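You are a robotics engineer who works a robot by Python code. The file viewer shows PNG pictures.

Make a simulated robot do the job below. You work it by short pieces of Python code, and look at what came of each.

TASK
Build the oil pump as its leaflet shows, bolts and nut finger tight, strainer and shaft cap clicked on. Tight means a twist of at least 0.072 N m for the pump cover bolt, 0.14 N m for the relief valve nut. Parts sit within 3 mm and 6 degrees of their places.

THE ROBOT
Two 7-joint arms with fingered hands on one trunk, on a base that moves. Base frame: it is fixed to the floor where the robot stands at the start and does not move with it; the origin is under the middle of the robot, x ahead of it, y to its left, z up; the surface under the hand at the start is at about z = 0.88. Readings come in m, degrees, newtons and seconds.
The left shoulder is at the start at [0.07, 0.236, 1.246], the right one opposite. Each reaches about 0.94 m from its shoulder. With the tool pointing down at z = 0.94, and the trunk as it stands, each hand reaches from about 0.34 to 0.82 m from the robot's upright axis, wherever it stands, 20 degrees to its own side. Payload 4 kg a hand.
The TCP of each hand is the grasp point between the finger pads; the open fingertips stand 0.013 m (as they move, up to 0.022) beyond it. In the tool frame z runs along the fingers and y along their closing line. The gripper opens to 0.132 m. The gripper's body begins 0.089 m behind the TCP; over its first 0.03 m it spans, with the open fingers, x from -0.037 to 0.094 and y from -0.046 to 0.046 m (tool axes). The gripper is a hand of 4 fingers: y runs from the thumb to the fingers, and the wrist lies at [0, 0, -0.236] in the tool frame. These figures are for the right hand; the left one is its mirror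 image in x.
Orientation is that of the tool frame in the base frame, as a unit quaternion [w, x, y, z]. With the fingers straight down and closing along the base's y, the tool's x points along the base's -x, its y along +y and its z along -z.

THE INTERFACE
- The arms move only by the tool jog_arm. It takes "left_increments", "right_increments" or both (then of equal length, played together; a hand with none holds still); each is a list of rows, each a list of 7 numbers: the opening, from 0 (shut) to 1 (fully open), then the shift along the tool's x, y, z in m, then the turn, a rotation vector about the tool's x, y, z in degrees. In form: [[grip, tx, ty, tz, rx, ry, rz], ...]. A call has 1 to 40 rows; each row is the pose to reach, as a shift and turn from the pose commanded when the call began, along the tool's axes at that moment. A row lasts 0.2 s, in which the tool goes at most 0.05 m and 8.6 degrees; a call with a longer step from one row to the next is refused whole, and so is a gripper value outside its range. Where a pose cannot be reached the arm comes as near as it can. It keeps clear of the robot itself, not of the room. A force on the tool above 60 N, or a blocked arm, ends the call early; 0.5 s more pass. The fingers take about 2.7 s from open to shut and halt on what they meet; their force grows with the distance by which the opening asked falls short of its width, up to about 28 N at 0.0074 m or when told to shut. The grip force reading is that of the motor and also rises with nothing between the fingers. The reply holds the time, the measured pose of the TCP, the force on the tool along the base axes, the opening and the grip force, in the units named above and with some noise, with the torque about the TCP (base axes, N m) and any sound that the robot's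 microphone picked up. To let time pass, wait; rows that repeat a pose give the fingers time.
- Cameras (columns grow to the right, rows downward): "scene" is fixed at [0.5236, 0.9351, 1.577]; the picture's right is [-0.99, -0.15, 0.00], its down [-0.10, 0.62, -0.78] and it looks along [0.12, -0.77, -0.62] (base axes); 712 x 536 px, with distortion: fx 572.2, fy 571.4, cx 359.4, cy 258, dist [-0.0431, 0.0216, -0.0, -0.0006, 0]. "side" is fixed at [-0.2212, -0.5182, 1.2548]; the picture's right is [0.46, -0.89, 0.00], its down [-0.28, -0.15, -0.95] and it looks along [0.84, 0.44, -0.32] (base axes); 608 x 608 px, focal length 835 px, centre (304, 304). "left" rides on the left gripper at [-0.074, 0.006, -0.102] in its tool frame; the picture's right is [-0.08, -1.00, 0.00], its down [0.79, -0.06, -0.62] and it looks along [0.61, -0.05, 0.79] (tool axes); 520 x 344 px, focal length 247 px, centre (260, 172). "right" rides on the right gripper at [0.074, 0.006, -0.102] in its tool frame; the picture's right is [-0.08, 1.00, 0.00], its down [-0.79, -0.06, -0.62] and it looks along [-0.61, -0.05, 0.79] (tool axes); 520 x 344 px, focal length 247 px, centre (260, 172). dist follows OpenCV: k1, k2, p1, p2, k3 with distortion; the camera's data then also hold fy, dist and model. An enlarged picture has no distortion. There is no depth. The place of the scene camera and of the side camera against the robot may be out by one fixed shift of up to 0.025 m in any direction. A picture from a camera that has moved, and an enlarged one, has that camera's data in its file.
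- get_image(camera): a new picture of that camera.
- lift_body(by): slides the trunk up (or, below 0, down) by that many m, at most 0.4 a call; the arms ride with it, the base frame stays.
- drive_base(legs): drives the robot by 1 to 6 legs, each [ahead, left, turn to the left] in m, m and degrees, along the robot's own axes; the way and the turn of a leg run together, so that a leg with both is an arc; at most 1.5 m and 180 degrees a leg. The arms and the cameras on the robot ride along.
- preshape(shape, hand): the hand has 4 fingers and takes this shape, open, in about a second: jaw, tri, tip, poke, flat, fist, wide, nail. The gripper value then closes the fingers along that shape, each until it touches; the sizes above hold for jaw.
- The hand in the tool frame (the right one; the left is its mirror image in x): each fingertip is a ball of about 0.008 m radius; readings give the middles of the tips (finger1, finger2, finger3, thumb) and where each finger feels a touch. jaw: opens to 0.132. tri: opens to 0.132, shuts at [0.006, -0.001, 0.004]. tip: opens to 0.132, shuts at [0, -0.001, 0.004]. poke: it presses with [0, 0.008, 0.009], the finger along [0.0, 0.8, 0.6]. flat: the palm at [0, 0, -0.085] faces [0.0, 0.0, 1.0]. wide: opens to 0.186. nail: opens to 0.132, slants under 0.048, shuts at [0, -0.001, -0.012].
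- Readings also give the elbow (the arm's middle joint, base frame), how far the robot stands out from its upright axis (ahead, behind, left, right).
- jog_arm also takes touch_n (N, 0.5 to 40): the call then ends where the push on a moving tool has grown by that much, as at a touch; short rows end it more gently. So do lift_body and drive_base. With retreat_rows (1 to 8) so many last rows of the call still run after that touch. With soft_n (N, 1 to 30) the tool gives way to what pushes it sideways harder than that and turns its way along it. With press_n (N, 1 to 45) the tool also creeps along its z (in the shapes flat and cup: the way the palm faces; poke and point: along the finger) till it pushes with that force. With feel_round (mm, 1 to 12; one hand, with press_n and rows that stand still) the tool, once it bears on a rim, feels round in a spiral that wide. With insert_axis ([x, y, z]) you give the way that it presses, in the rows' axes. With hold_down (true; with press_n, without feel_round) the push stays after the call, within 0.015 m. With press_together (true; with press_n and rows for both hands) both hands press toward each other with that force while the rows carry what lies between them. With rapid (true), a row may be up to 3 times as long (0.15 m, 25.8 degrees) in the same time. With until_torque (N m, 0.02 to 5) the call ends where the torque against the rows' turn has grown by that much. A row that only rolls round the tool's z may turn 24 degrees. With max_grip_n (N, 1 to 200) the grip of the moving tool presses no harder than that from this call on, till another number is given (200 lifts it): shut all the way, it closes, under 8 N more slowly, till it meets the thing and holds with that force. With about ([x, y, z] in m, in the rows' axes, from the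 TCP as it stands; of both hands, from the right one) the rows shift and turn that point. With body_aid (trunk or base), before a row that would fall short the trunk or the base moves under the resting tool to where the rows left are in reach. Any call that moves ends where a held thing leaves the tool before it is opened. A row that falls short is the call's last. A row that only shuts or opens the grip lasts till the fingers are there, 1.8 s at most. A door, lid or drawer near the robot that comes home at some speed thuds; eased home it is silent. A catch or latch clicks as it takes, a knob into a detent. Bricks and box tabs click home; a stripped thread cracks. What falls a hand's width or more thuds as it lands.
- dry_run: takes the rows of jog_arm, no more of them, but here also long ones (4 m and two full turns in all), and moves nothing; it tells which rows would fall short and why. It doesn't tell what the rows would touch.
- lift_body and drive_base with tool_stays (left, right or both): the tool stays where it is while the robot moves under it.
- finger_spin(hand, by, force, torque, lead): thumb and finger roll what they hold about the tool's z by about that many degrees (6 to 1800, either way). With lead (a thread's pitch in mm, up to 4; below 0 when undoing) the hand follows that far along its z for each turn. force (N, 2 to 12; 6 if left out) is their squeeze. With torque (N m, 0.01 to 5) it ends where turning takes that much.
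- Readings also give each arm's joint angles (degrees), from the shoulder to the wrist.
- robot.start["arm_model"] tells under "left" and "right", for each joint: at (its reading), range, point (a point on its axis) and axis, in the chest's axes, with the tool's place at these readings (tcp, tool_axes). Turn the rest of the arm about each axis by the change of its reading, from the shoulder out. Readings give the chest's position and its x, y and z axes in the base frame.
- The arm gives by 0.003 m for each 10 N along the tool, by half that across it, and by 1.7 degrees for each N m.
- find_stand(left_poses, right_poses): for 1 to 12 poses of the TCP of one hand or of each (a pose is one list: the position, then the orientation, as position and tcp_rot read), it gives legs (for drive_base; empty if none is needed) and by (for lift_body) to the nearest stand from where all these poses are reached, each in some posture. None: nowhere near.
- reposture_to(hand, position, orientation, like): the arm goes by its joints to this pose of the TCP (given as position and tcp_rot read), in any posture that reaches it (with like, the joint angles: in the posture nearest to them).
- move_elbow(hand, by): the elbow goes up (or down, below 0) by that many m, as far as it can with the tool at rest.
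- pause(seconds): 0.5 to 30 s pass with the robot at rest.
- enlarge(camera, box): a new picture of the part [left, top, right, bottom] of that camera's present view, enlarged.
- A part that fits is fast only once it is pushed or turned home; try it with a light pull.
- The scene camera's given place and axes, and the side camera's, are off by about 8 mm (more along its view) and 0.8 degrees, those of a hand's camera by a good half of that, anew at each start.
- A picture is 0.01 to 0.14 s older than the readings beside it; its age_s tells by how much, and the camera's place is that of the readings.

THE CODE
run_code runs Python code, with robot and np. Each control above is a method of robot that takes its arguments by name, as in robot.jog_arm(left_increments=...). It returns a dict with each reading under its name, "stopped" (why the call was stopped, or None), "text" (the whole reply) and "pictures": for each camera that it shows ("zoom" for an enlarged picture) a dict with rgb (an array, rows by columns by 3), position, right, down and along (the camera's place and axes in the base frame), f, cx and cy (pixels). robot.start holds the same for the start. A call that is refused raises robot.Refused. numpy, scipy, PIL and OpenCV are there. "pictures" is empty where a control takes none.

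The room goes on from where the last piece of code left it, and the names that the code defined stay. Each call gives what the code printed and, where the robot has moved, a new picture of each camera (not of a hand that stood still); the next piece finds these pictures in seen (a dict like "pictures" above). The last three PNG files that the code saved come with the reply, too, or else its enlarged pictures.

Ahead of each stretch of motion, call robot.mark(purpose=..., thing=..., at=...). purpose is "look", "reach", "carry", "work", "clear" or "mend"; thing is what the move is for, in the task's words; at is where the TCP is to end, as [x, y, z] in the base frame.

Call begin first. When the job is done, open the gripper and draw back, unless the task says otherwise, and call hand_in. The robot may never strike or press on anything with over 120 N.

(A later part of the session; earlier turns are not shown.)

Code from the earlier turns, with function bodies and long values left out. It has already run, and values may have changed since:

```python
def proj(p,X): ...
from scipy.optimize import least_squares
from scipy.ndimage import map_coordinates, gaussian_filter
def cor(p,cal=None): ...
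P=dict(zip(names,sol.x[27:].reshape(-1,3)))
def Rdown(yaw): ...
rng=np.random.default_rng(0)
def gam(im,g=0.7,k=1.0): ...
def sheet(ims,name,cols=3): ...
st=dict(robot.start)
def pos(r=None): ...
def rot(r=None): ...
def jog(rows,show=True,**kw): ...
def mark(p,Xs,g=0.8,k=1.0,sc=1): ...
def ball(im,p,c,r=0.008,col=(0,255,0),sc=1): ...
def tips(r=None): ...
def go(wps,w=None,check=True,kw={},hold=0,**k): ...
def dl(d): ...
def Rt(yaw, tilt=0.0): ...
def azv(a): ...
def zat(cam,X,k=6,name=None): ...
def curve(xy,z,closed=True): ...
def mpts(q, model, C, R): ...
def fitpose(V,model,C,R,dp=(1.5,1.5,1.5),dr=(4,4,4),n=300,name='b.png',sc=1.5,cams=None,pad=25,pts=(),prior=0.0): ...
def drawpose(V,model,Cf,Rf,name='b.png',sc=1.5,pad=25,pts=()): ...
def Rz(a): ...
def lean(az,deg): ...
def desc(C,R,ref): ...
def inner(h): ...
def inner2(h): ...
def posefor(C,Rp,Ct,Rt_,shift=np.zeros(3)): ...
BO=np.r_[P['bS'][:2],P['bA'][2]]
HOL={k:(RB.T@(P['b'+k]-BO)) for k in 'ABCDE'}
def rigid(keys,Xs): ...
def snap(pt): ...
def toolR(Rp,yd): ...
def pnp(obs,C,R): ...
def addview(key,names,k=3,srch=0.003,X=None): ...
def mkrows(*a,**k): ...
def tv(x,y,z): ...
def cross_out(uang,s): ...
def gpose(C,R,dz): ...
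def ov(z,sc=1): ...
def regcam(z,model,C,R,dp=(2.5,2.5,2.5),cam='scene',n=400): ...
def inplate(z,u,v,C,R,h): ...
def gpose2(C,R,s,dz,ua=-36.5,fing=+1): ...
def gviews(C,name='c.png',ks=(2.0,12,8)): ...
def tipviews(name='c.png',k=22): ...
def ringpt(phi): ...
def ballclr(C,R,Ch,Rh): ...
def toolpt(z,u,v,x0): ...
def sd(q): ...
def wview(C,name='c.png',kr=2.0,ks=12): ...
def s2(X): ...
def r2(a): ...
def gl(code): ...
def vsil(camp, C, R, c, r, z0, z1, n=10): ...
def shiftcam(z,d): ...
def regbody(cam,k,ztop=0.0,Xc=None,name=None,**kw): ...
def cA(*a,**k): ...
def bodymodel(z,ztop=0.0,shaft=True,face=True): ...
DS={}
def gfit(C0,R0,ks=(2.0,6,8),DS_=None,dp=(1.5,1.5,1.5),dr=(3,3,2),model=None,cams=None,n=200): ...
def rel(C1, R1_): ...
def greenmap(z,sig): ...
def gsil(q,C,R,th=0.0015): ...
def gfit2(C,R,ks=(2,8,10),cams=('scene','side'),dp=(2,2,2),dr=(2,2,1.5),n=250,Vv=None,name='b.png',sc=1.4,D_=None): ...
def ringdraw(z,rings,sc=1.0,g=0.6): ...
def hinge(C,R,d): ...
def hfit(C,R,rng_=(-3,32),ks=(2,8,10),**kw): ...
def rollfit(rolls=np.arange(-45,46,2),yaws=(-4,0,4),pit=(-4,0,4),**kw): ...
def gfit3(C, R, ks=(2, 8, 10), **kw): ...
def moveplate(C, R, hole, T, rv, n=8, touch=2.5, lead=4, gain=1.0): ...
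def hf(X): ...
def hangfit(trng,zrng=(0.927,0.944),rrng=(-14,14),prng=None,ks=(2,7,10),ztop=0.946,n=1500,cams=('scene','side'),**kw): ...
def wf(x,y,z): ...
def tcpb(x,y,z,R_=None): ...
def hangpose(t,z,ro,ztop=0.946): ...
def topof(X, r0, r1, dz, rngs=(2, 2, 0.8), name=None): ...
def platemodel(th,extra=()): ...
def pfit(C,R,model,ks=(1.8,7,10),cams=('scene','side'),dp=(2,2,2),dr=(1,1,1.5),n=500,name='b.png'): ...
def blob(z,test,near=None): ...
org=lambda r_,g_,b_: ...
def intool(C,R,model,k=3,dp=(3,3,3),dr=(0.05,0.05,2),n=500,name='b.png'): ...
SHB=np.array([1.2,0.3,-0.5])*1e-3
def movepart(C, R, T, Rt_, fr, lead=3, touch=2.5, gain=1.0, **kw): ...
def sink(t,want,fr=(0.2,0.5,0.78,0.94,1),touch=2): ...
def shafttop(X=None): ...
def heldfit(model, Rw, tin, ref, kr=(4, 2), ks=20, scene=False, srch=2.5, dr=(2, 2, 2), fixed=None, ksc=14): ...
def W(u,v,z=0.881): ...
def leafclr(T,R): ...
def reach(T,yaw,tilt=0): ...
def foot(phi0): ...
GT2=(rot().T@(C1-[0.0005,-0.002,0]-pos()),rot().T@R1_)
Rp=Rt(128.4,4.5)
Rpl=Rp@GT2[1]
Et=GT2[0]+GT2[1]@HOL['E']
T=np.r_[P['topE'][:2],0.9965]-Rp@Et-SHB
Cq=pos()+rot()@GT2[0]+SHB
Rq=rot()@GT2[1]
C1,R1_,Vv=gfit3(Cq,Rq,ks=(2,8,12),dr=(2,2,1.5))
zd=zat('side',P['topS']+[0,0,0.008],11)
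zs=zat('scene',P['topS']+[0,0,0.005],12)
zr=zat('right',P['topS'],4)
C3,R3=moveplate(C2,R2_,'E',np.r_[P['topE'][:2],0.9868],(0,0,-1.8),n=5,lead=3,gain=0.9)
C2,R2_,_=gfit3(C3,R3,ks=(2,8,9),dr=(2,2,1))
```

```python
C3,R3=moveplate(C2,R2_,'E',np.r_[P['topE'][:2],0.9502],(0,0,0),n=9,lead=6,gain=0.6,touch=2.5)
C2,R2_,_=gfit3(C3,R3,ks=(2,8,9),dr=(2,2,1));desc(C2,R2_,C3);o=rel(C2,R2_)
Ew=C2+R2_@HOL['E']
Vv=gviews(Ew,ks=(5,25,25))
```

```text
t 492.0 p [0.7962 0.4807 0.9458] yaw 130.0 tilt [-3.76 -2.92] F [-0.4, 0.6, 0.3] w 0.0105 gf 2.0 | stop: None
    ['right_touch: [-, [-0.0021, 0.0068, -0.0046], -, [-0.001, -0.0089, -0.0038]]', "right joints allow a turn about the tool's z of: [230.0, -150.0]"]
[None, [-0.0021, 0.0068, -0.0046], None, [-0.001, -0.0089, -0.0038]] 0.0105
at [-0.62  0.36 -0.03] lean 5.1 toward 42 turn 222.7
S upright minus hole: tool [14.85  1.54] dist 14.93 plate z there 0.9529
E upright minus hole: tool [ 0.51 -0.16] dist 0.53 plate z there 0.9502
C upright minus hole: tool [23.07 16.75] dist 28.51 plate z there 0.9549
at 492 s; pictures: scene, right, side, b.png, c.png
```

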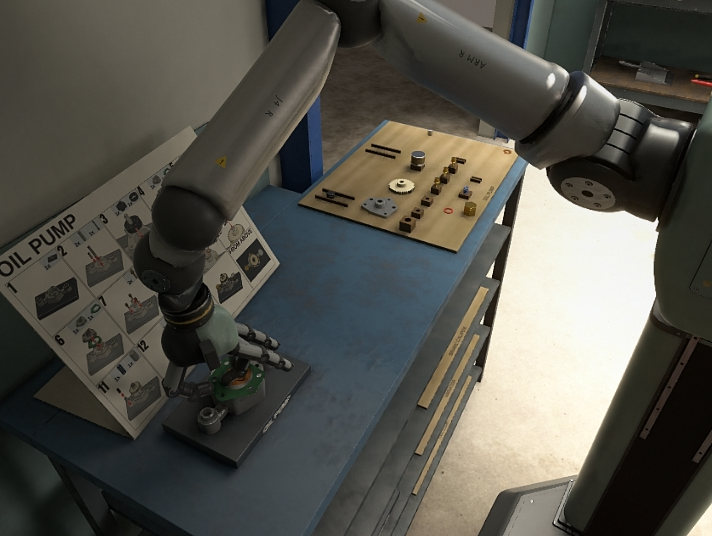

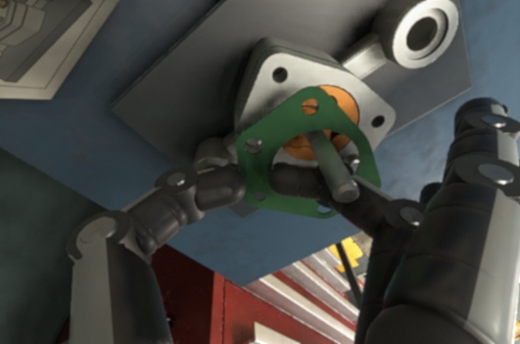

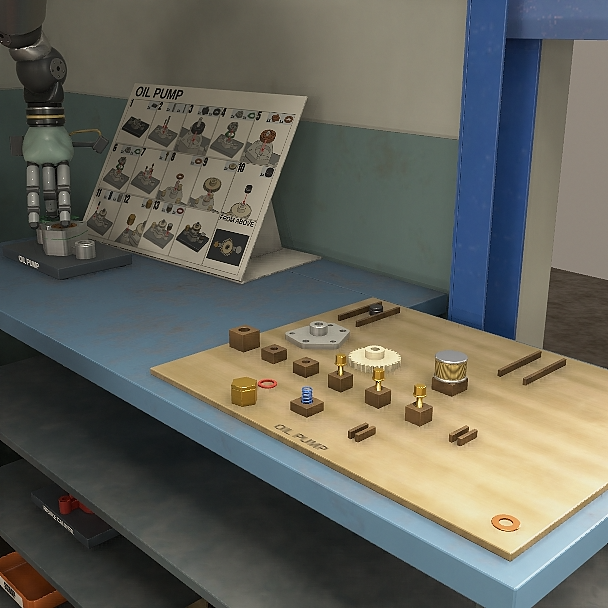

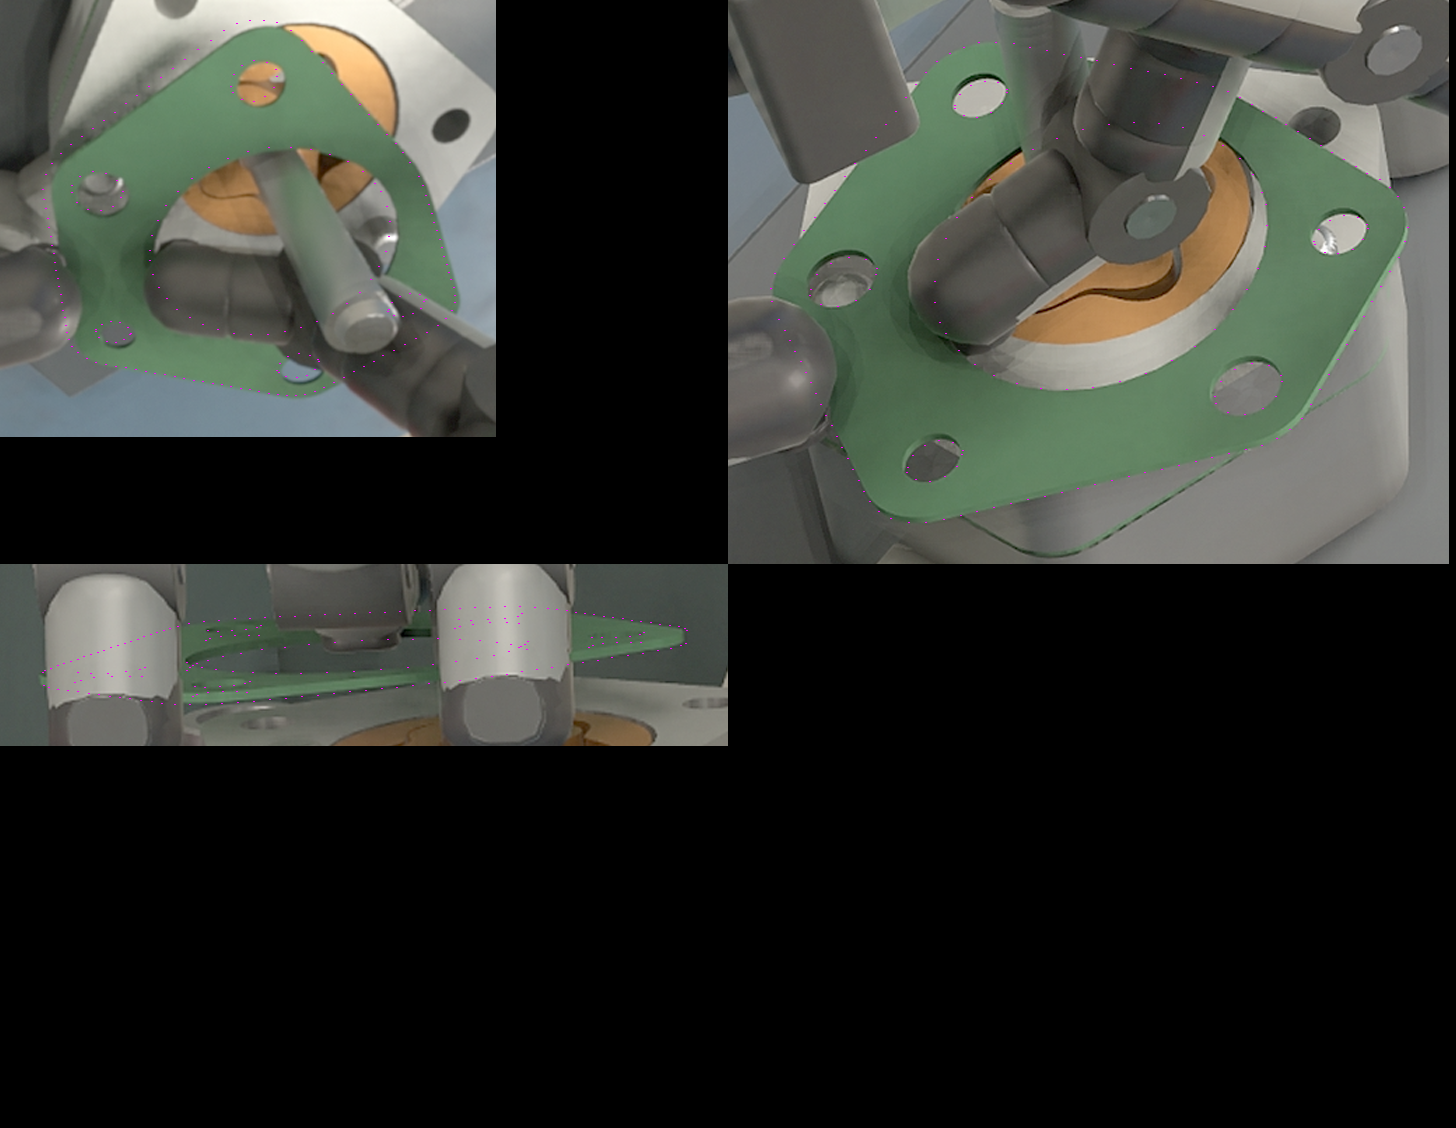

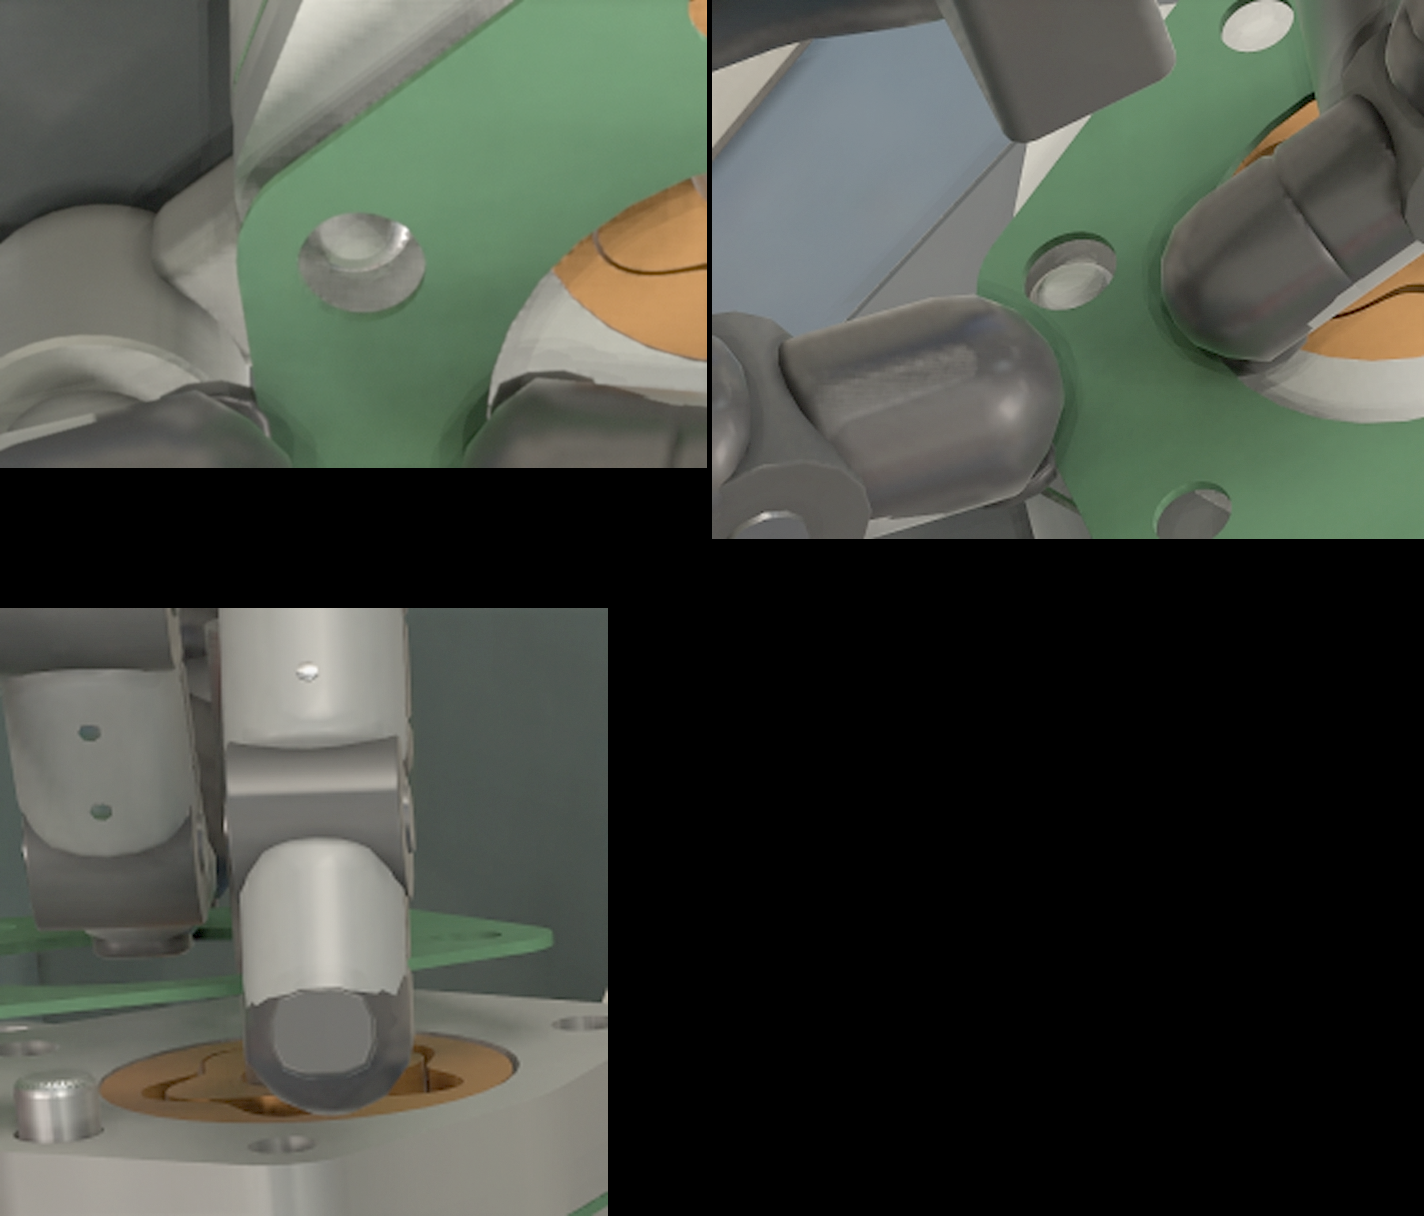

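```python
def offs(X,obs):
    # obs: (picture, du, dv) of a point against X; returns its offset from X
    def f(d): return np.concatenate([proj(cor(z),X+d*1e-3)-proj(cor(z),X)-np.array([du,dv]) for z,du,dv in obs])
    o=least_squares(f,np.zeros(3));return o.x*1e-3,o.fun
d,e=offs(Ew,[(Vv['right'],(355-362)/1.36,(232-262)/1.36),(Vv['scene'],0,288-271)]);print(d*1e3,e,(P['topE']-Ew)*1e3)
dd=0.5*d+0.5*(P['topE']-Ew)
C3,R3=moveplate(C2,R2_,'E',np.r_[(Ew+dd)[:2],0.9436],(0,0,0),n=6,lead=2,gain=0.8,touch=2)
C2,R2_,_=gfit3(C3,R3,ks=(2,8,9),dr=(3,3,1));desc(C2,R2_,C3);o=rel(C2,R2_)
Ew=C2+R2_@HOL['E']
Vv=gviews(Ew,ks=(5,25,25))
```

```text
[ 0.6167 -0.3556 -2.9623] [-0.0397 -0.0001  0.0355 -0.0122] [ 0.3601 -0.6907 -3.3712]
t 493.5 p [0.7967 0.479  0.9373] yaw 130.0 tilt [-3.76 -2.92] F [-0.3, 1.4, -0.6] w 0.0104 gf 2.2 | stop: None
    ["right joints allow a turn about the tool's z of: [230.0, -150.0]"]
None 0.0104
at [-0.56 -0.3  -0.49] lean 5.6 toward 41 turn 222.5
S upright minus hole: tool [14.61  1.02] dist 14.65 plate z there 0.9458
E upright minus hole: tool [ 0.15 -0.76] dist 0.78 plate z there 0.9428
C upright minus hole: tool [22.86 16.37] dist 28.12 plate z there 0.9480
at 494 s; pictures: scene, right, side, b.png, c.png
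```

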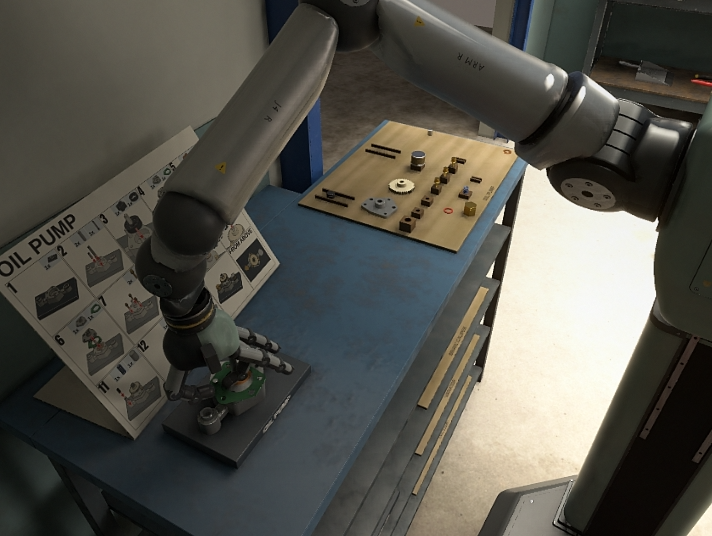

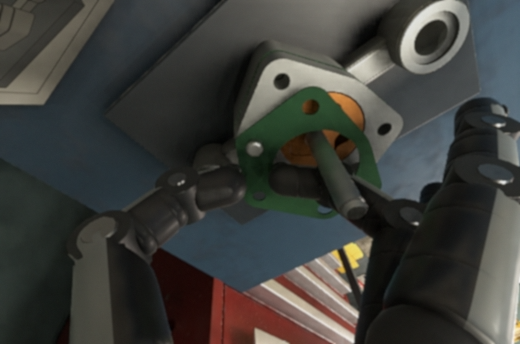

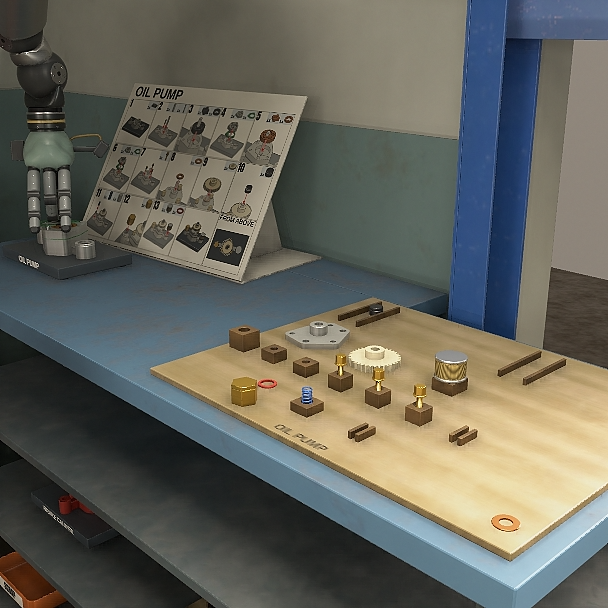

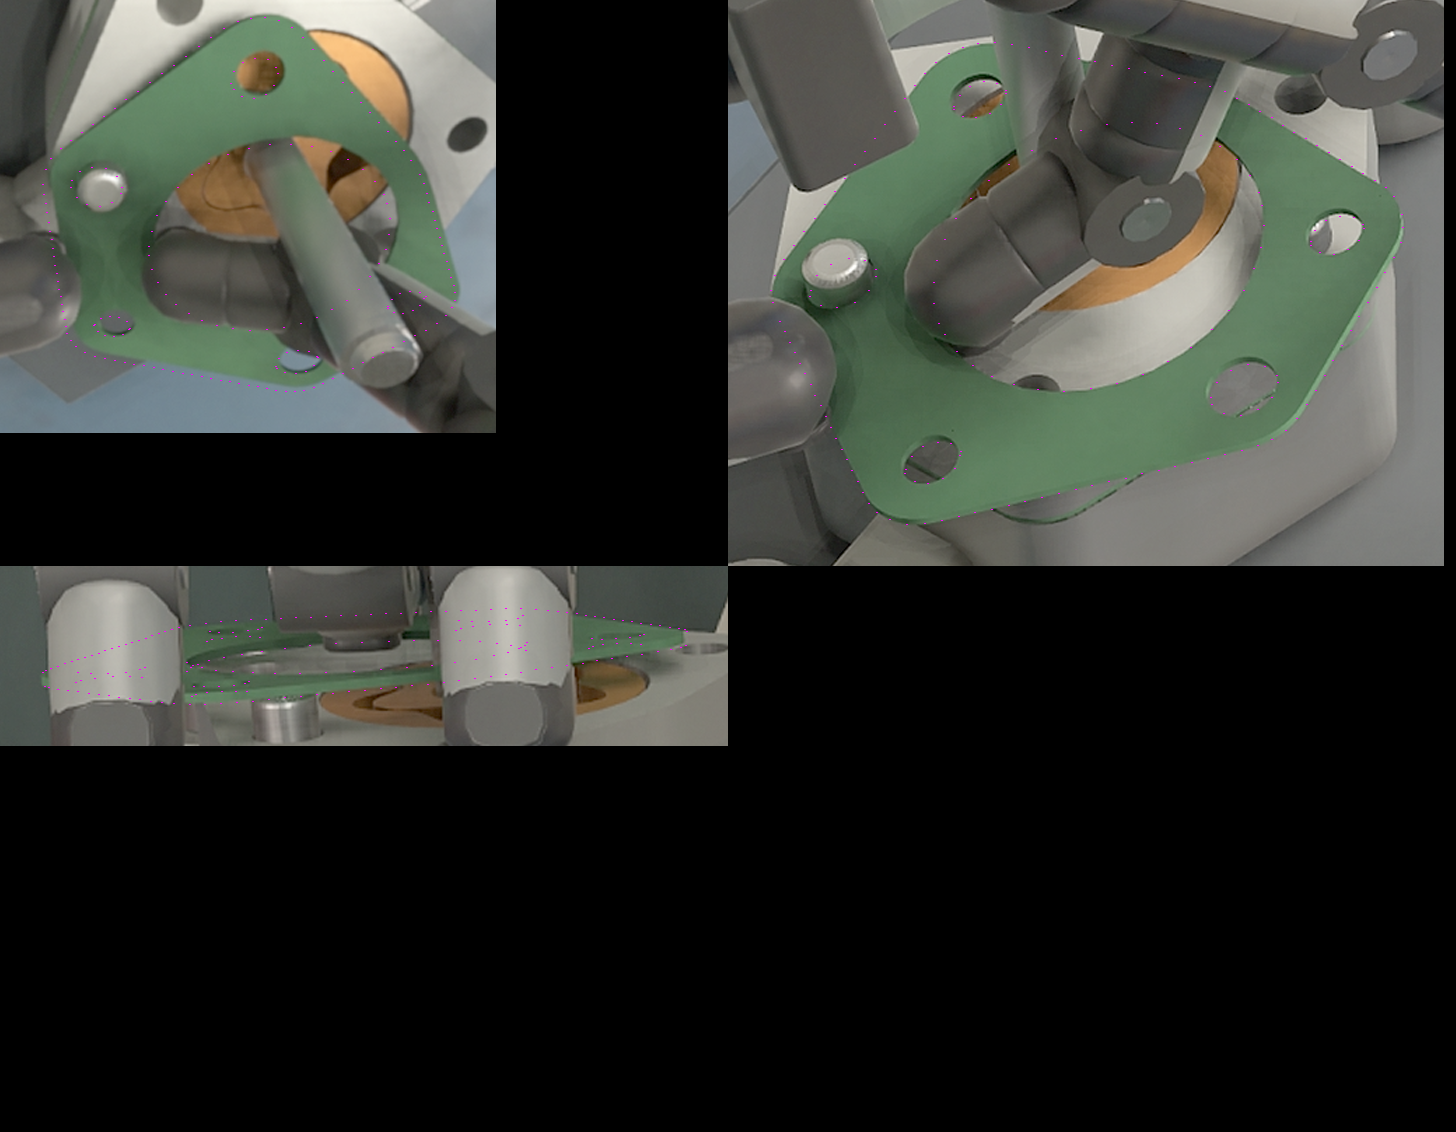

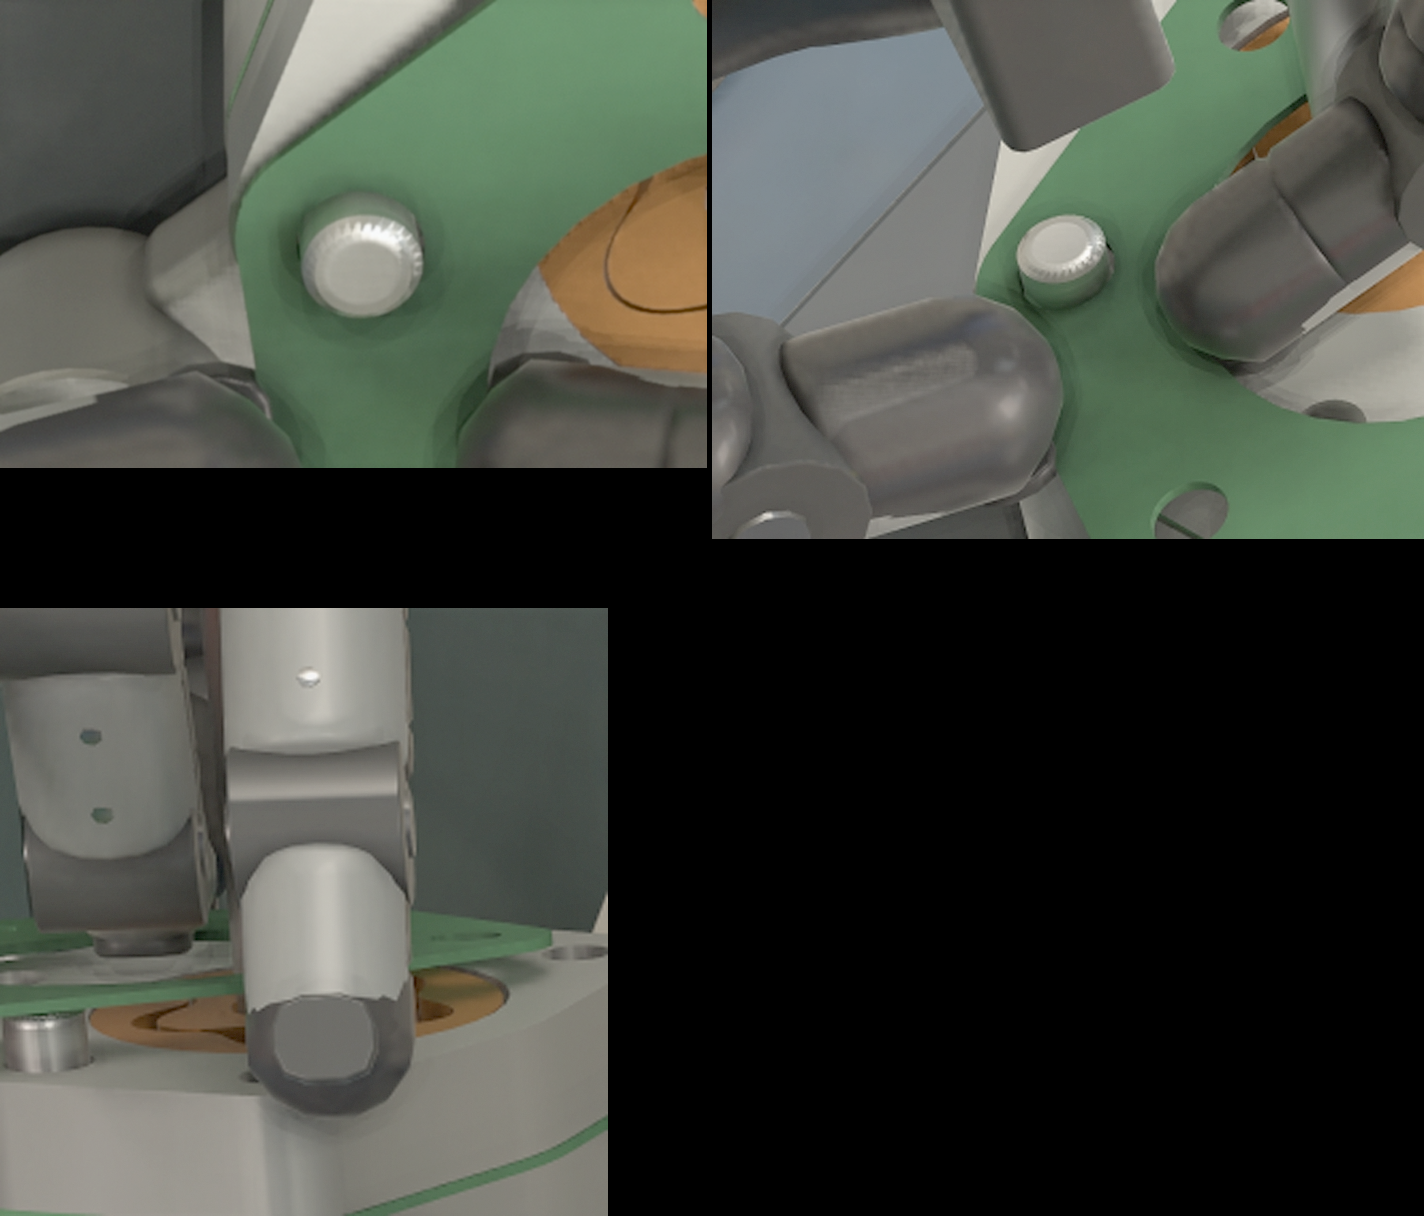

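```python
robot.mark(purpose='clear',thing='second gasket',at=[float(v) for v in pos()+[0,0,0.012]])
g=0.019/0.132
r=jog([[g,0,0,0,0,0,0]]*2+[[g]+dl(np.array([0,0,z])+tv(-x,0,0))+[0,0,0] for z,x in ((0.002,0.3),(0.006,0.8),(0.010,1.5),(0.012,2))])
C2,R2_,_=gfit2(C2+[0,0,-0.0005],R2_,ks=(2,8,9),dp=(1.5,1.5,1.5),dr=(5,5,3),n=600);desc(C2,R2_,C3);o=rel(C2,R2_)
Vv=gviews(C2,ks=(2,9,14))
```

```text
t 495.9 p [0.7957 0.481  0.9512] yaw 130.0 tilt [-3.76 -2.92] F [-0.7, 0.2, 1.1] w 0.0193 gf 0.1 | stop: None
    ["right joints allow a turn about the tool's z of: [230.0, -150.0]"]
at [-0.08  0.42 -0.7 ] lean 7.9 toward 67 turn 222.3
S upright minus hole: tool [14.59  1.98] dist 14.76 plate z there 0.9467
E upright minus hole: tool [-0.04  0.04] dist 0.06 plate z there 0.9429
C upright minus hole: tool [22.83 17.41] dist 28.79 plate z there 0.9481
at 496 s; pictures: scene, right, side, b.png, c.png
```

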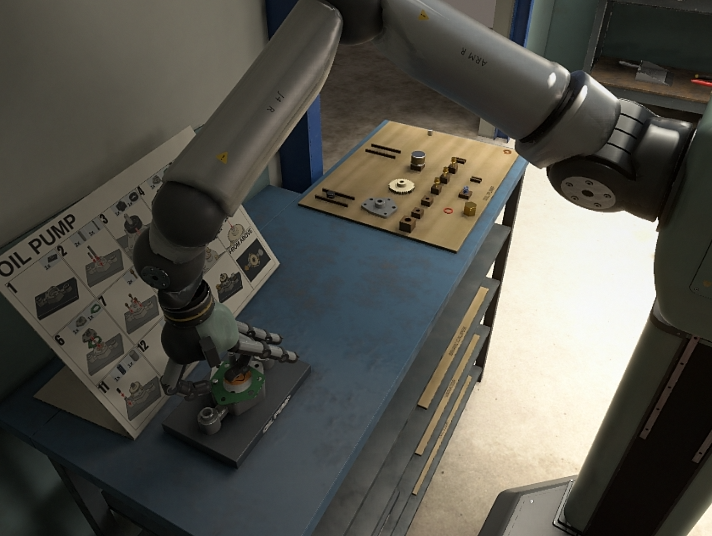

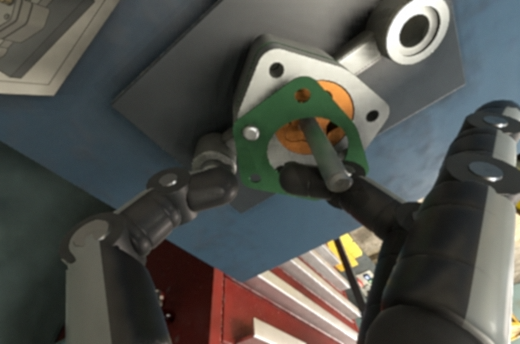

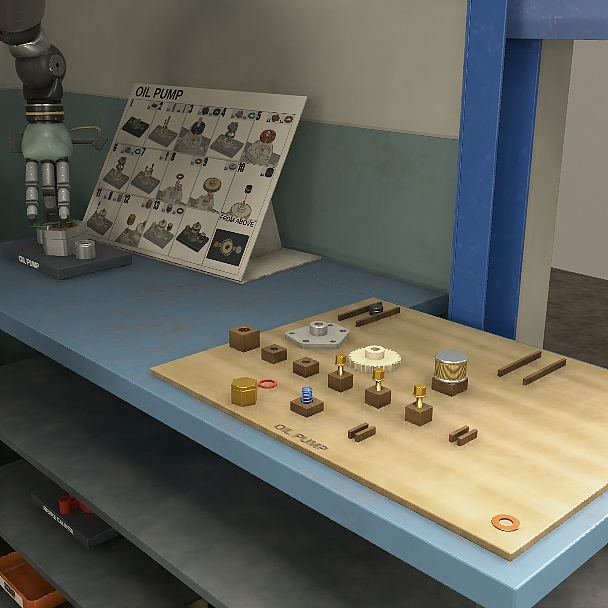

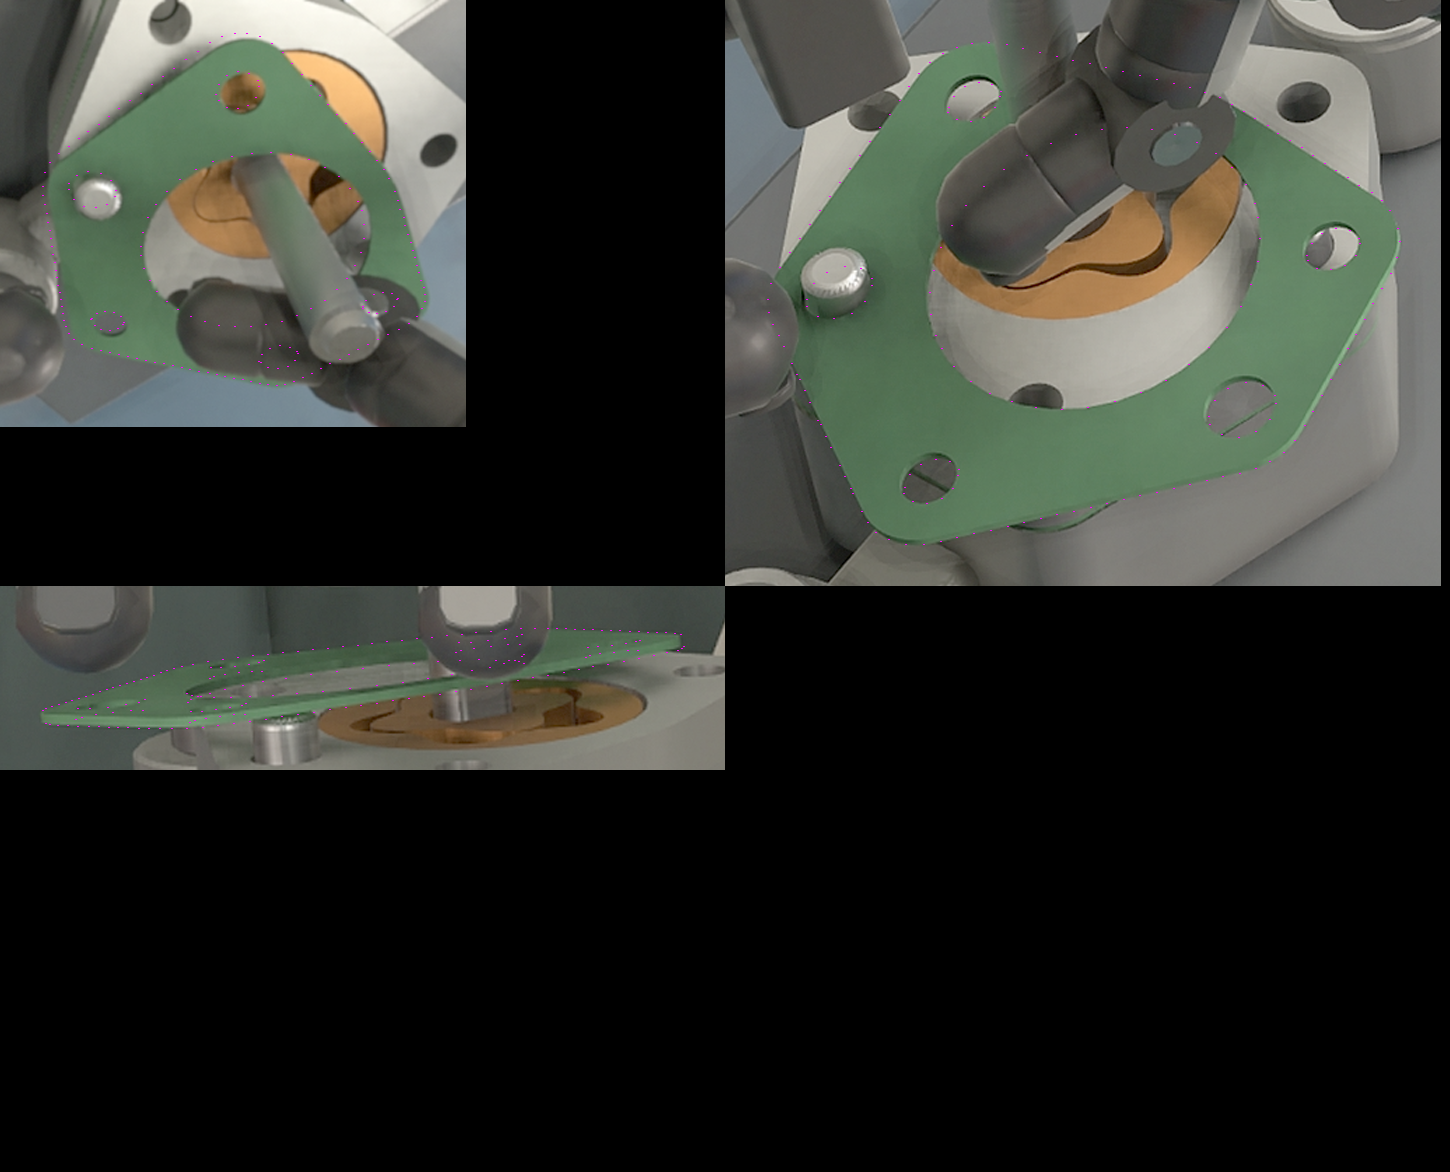

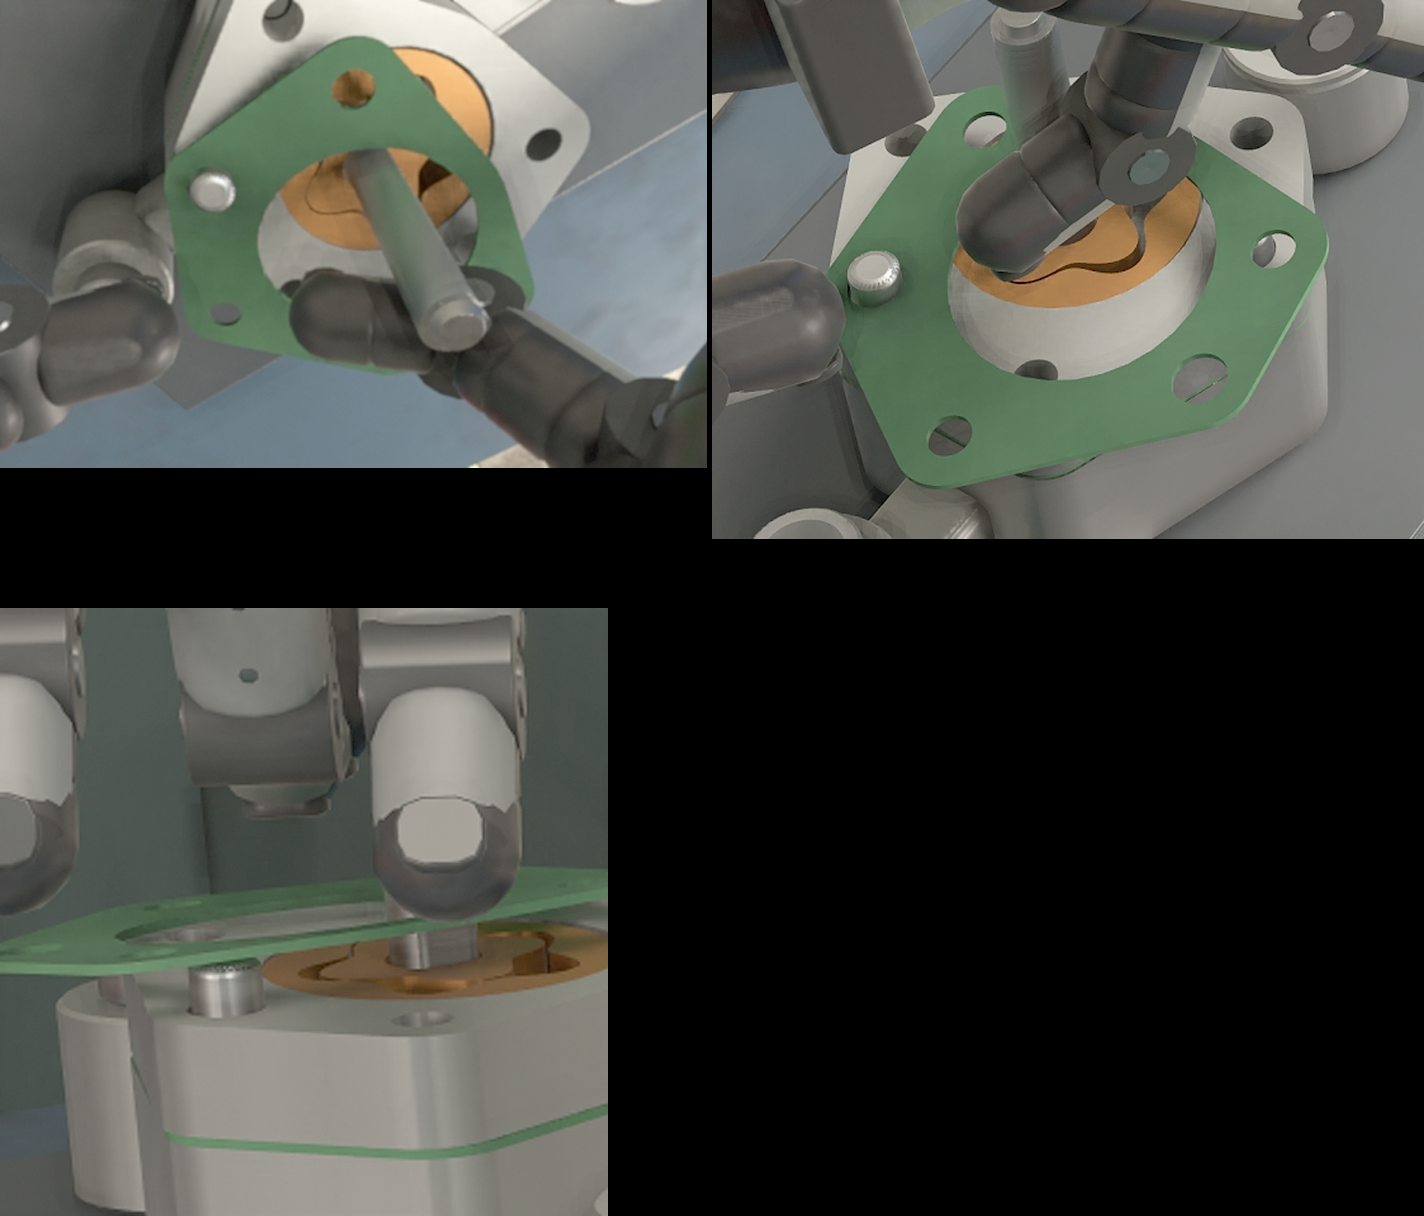

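```python
Eh=np.r_[P['topE'][:2],0]
def thumbpt(turn_,s=0.024,gap=0.0,z=0.943):
    u=azv(267.1+turn_);n=azv(267.1+turn_-90);return Eh+u*s+n*(0.007+0.0086+gap)+[0,0,z]
print(hf(thumbpt(222.3)),hf(thumbpt(250.5)),hf(P['bRel']))
TH=np.array([-0.0003,-0.0525,0.0043]);Rp=Rdown(130)
T=thumbpt(222.3,gap=0.004,z=0.9445)-Rp@TH-SHB;print(T,leafclr(T,Rp))
robot.mark(purpose='reach',thing='second gasket',at=[float(v) for v in T])
r=go([np.r_[T[:2]*0.6+pos()[:2]*0.4,0.972],np.r_[T[:2],0.970],T],w=0.084,R1=Rp,gspan=(0.2,0.68),acc=0.004,vmax=0.008,rnd=0.01)
print(np.round(np.array(st['right_fingertips'])*1e3,1),[hf(t) for t in tips()])
Vv=gviews(C2,ks=(1.6,9,14))
zs=zat('scene',tips()[3],22);zd=zat('side',tips()[3],22);zr=zat('right',tips()[3],4)
ims=[]
for z in (zs,zd,zr):
    im=mark(z,[],0.55);ball(im,z,tips()[3]+SHB*(z is not zr),0.0088);ims.append(im)
sheet(ims,'a.png',3)
```

```text
[ -9.5 -16.9 943. ] [-13.8  -3.6 943. ] [-20.7 -27.  932.2]
[0.7686 0.4649 0.9493] 0.059961816030227315
t 498.5 p [0.7686 0.4642 0.9484] yaw 129.9 tilt [-0.06  0.41] F [0.1, -0.3, 0.3] w 0.0838 gf 0.1 | stop: None
    ["right joints allow a turn about the tool's z of: [220.0, -140.0]"]
[[ 23.6 100.  -11. ]
 [  0.1  50.2   5.8]
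 [-23.1 103.3 -12. ]
 [  0.3 -52.1   4.1]] [array([ 18.6, 132.5, 958.9]), array([ -6.3,  83.3, 942.4]), array([-28. , 137.1, 960.2]), array([ -8.9, -18.9, 944.5])]
at 499 s; pictures: scene, right, side, c.png
```

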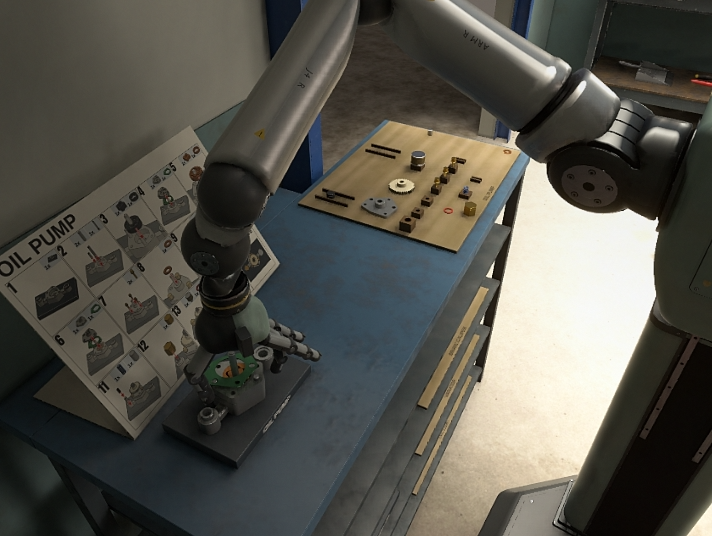

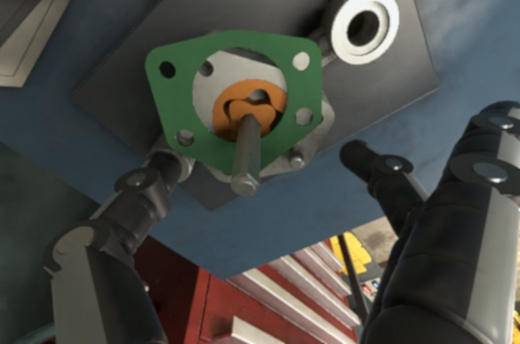

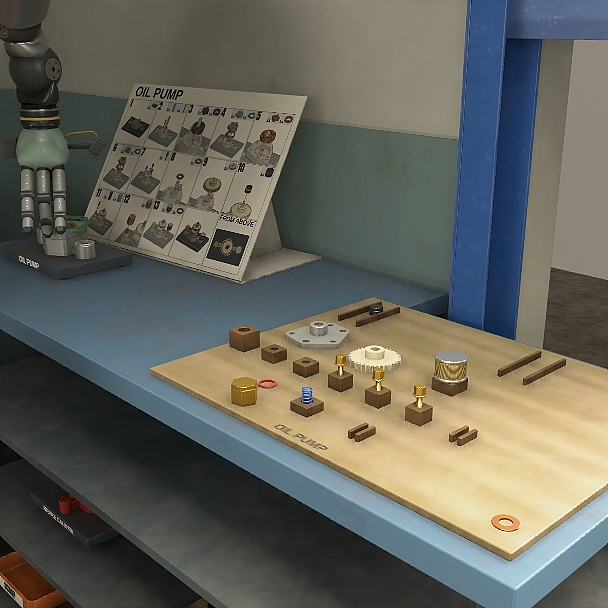

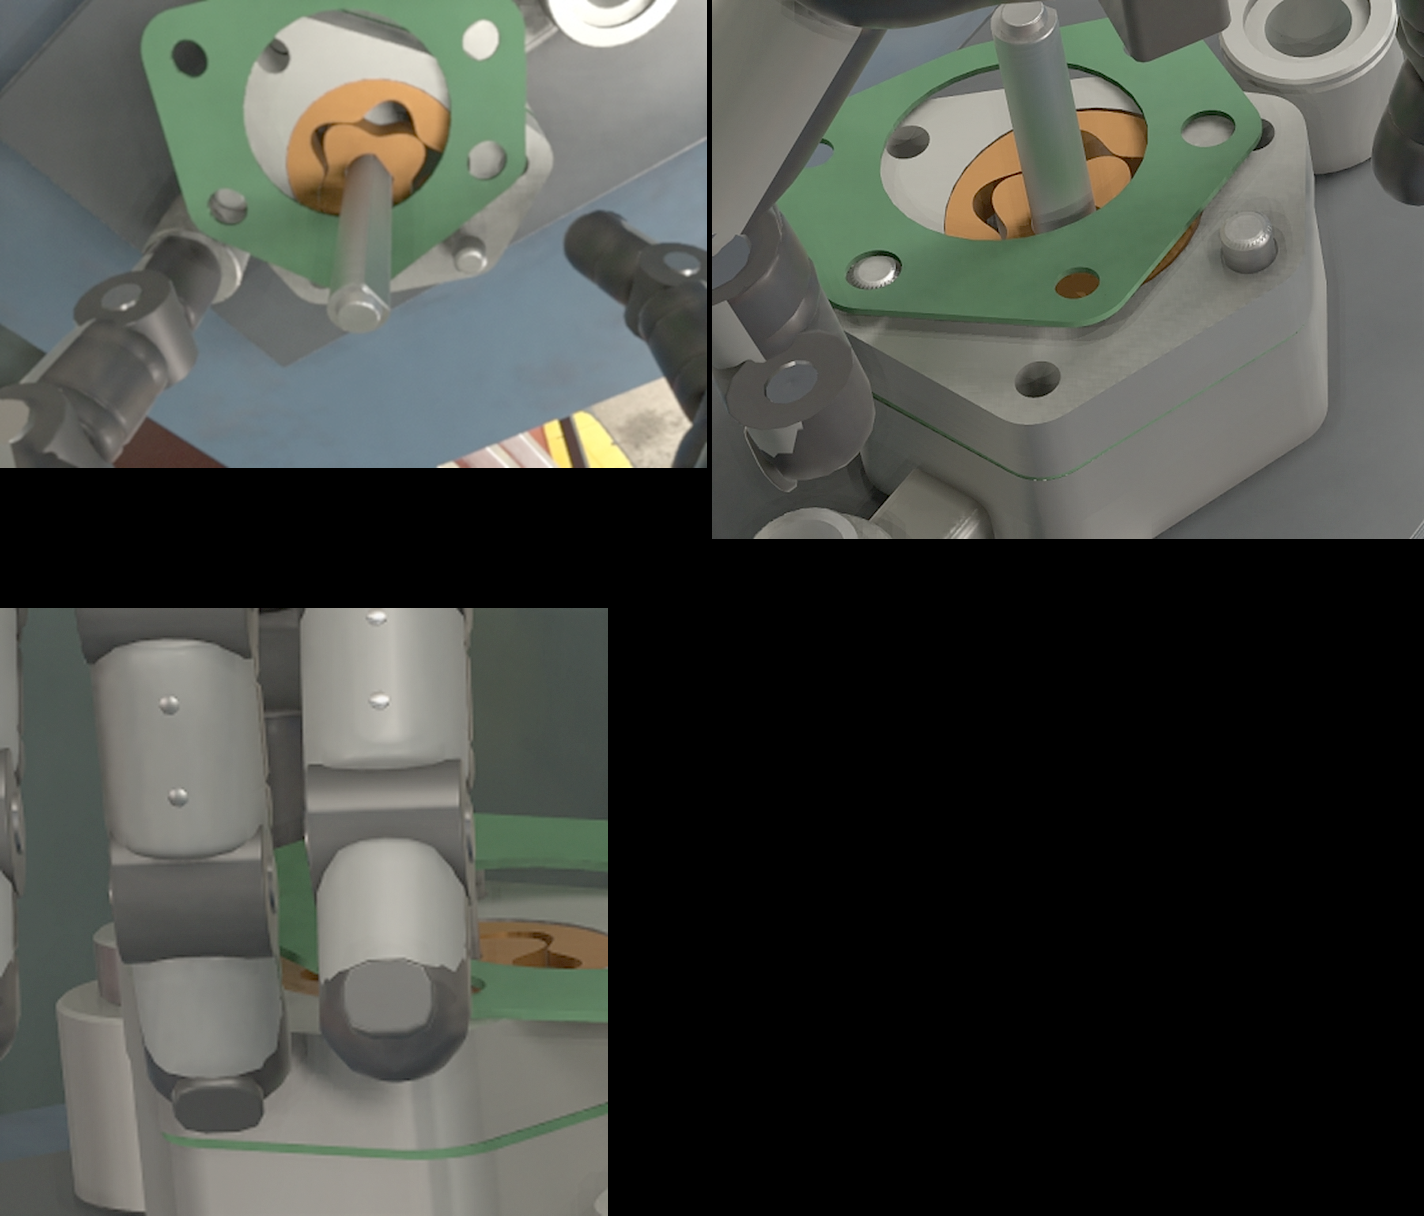

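```python
Vv={c:shiftcam(zat(c,BO+[0.008,-0.008,0.018],k),DS[c]*(c!='right')) for c,k in zip(('right','scene','side'),(1.8,7,11))}
def epose(t,z,az,le):
    R_=lean(az,le)@Rz(t);return np.r_[P['topE'][:2],z]-R_@HOL['E'],R_
Q={c:cor(Vv[c]) for c in Vv}
def f(x,sig):
    t=0
    for c in ('scene','right'):
        gx,gy=greenmap(Vv[c],sig);uv,nn=gsil(Q[c],*epose(x[0],x[1]*1e-3,x[2],x[3]));co=[uv[:,1]-0.5,uv[:,0]-0.5];t+=(map_coordinates(gx,co,order=1)*nn[:,0]+map_coordinates(gy,co,order=1)*nn[:,1]).mean()
    return t
cand=sorted(rng.uniform([268,942,0,0],[292,949,360,10],(2500,4)),key=lambda x:f(x,6.0))[:3];print(np.round(cand,1))
x=cand[0]
C2,R2_,_=gfit2(*epose(x[0],x[1]*1e-3,x[2],x[3]),Vv=Vv,dp=(1,1,1),dr=(2,2,2),n=400);desc(C2,R2_,BO);o=rel(C2,R2_)
print({k:round((C2+R2_@HOL[k])[2],4) for k in HOL})
print('shaft in plate',(R2_.T@(np.r_[P['bS'][:2],C2[2]]-C2)*1e3).round(1),'dowel C in plate',(R2_.T@(np.r_[P['topC'][:2],C2[2]]-C2)*1e3).round(1))
Vv=gviews(P['topE'],ks=(6,30,20))
```

```text
[[273.4 948.4 262.1   8. ]
 [275.  947.1 275.8   8.2]
 [272.6 947.9 276.    6.2]]
at [11.69 -3.29 18.55] lean 7.4 toward -88 turn 277.5
S upright minus hole: tool [-13.53   2.14] dist 13.75 plate z there 0.9457
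E upright minus hole: tool [1.73 0.09] dist 1.74 plate z there 0.9481
C upright minus hole: tool [-23.92  -3.85] dist 24.37 plate z there 0.9461
{'A': np.float64(0.9452), 'B': np.float64(0.941), 'C': np.float64(0.9434), 'D': np.float64(0.9481), 'E': np.float64(0.9483)}
shaft in plate [-8.  -9.1 -0.9] dowel C in plate [-14.  -39.7  -1.3]
at 499 s; pictures: b.png, c.png
```

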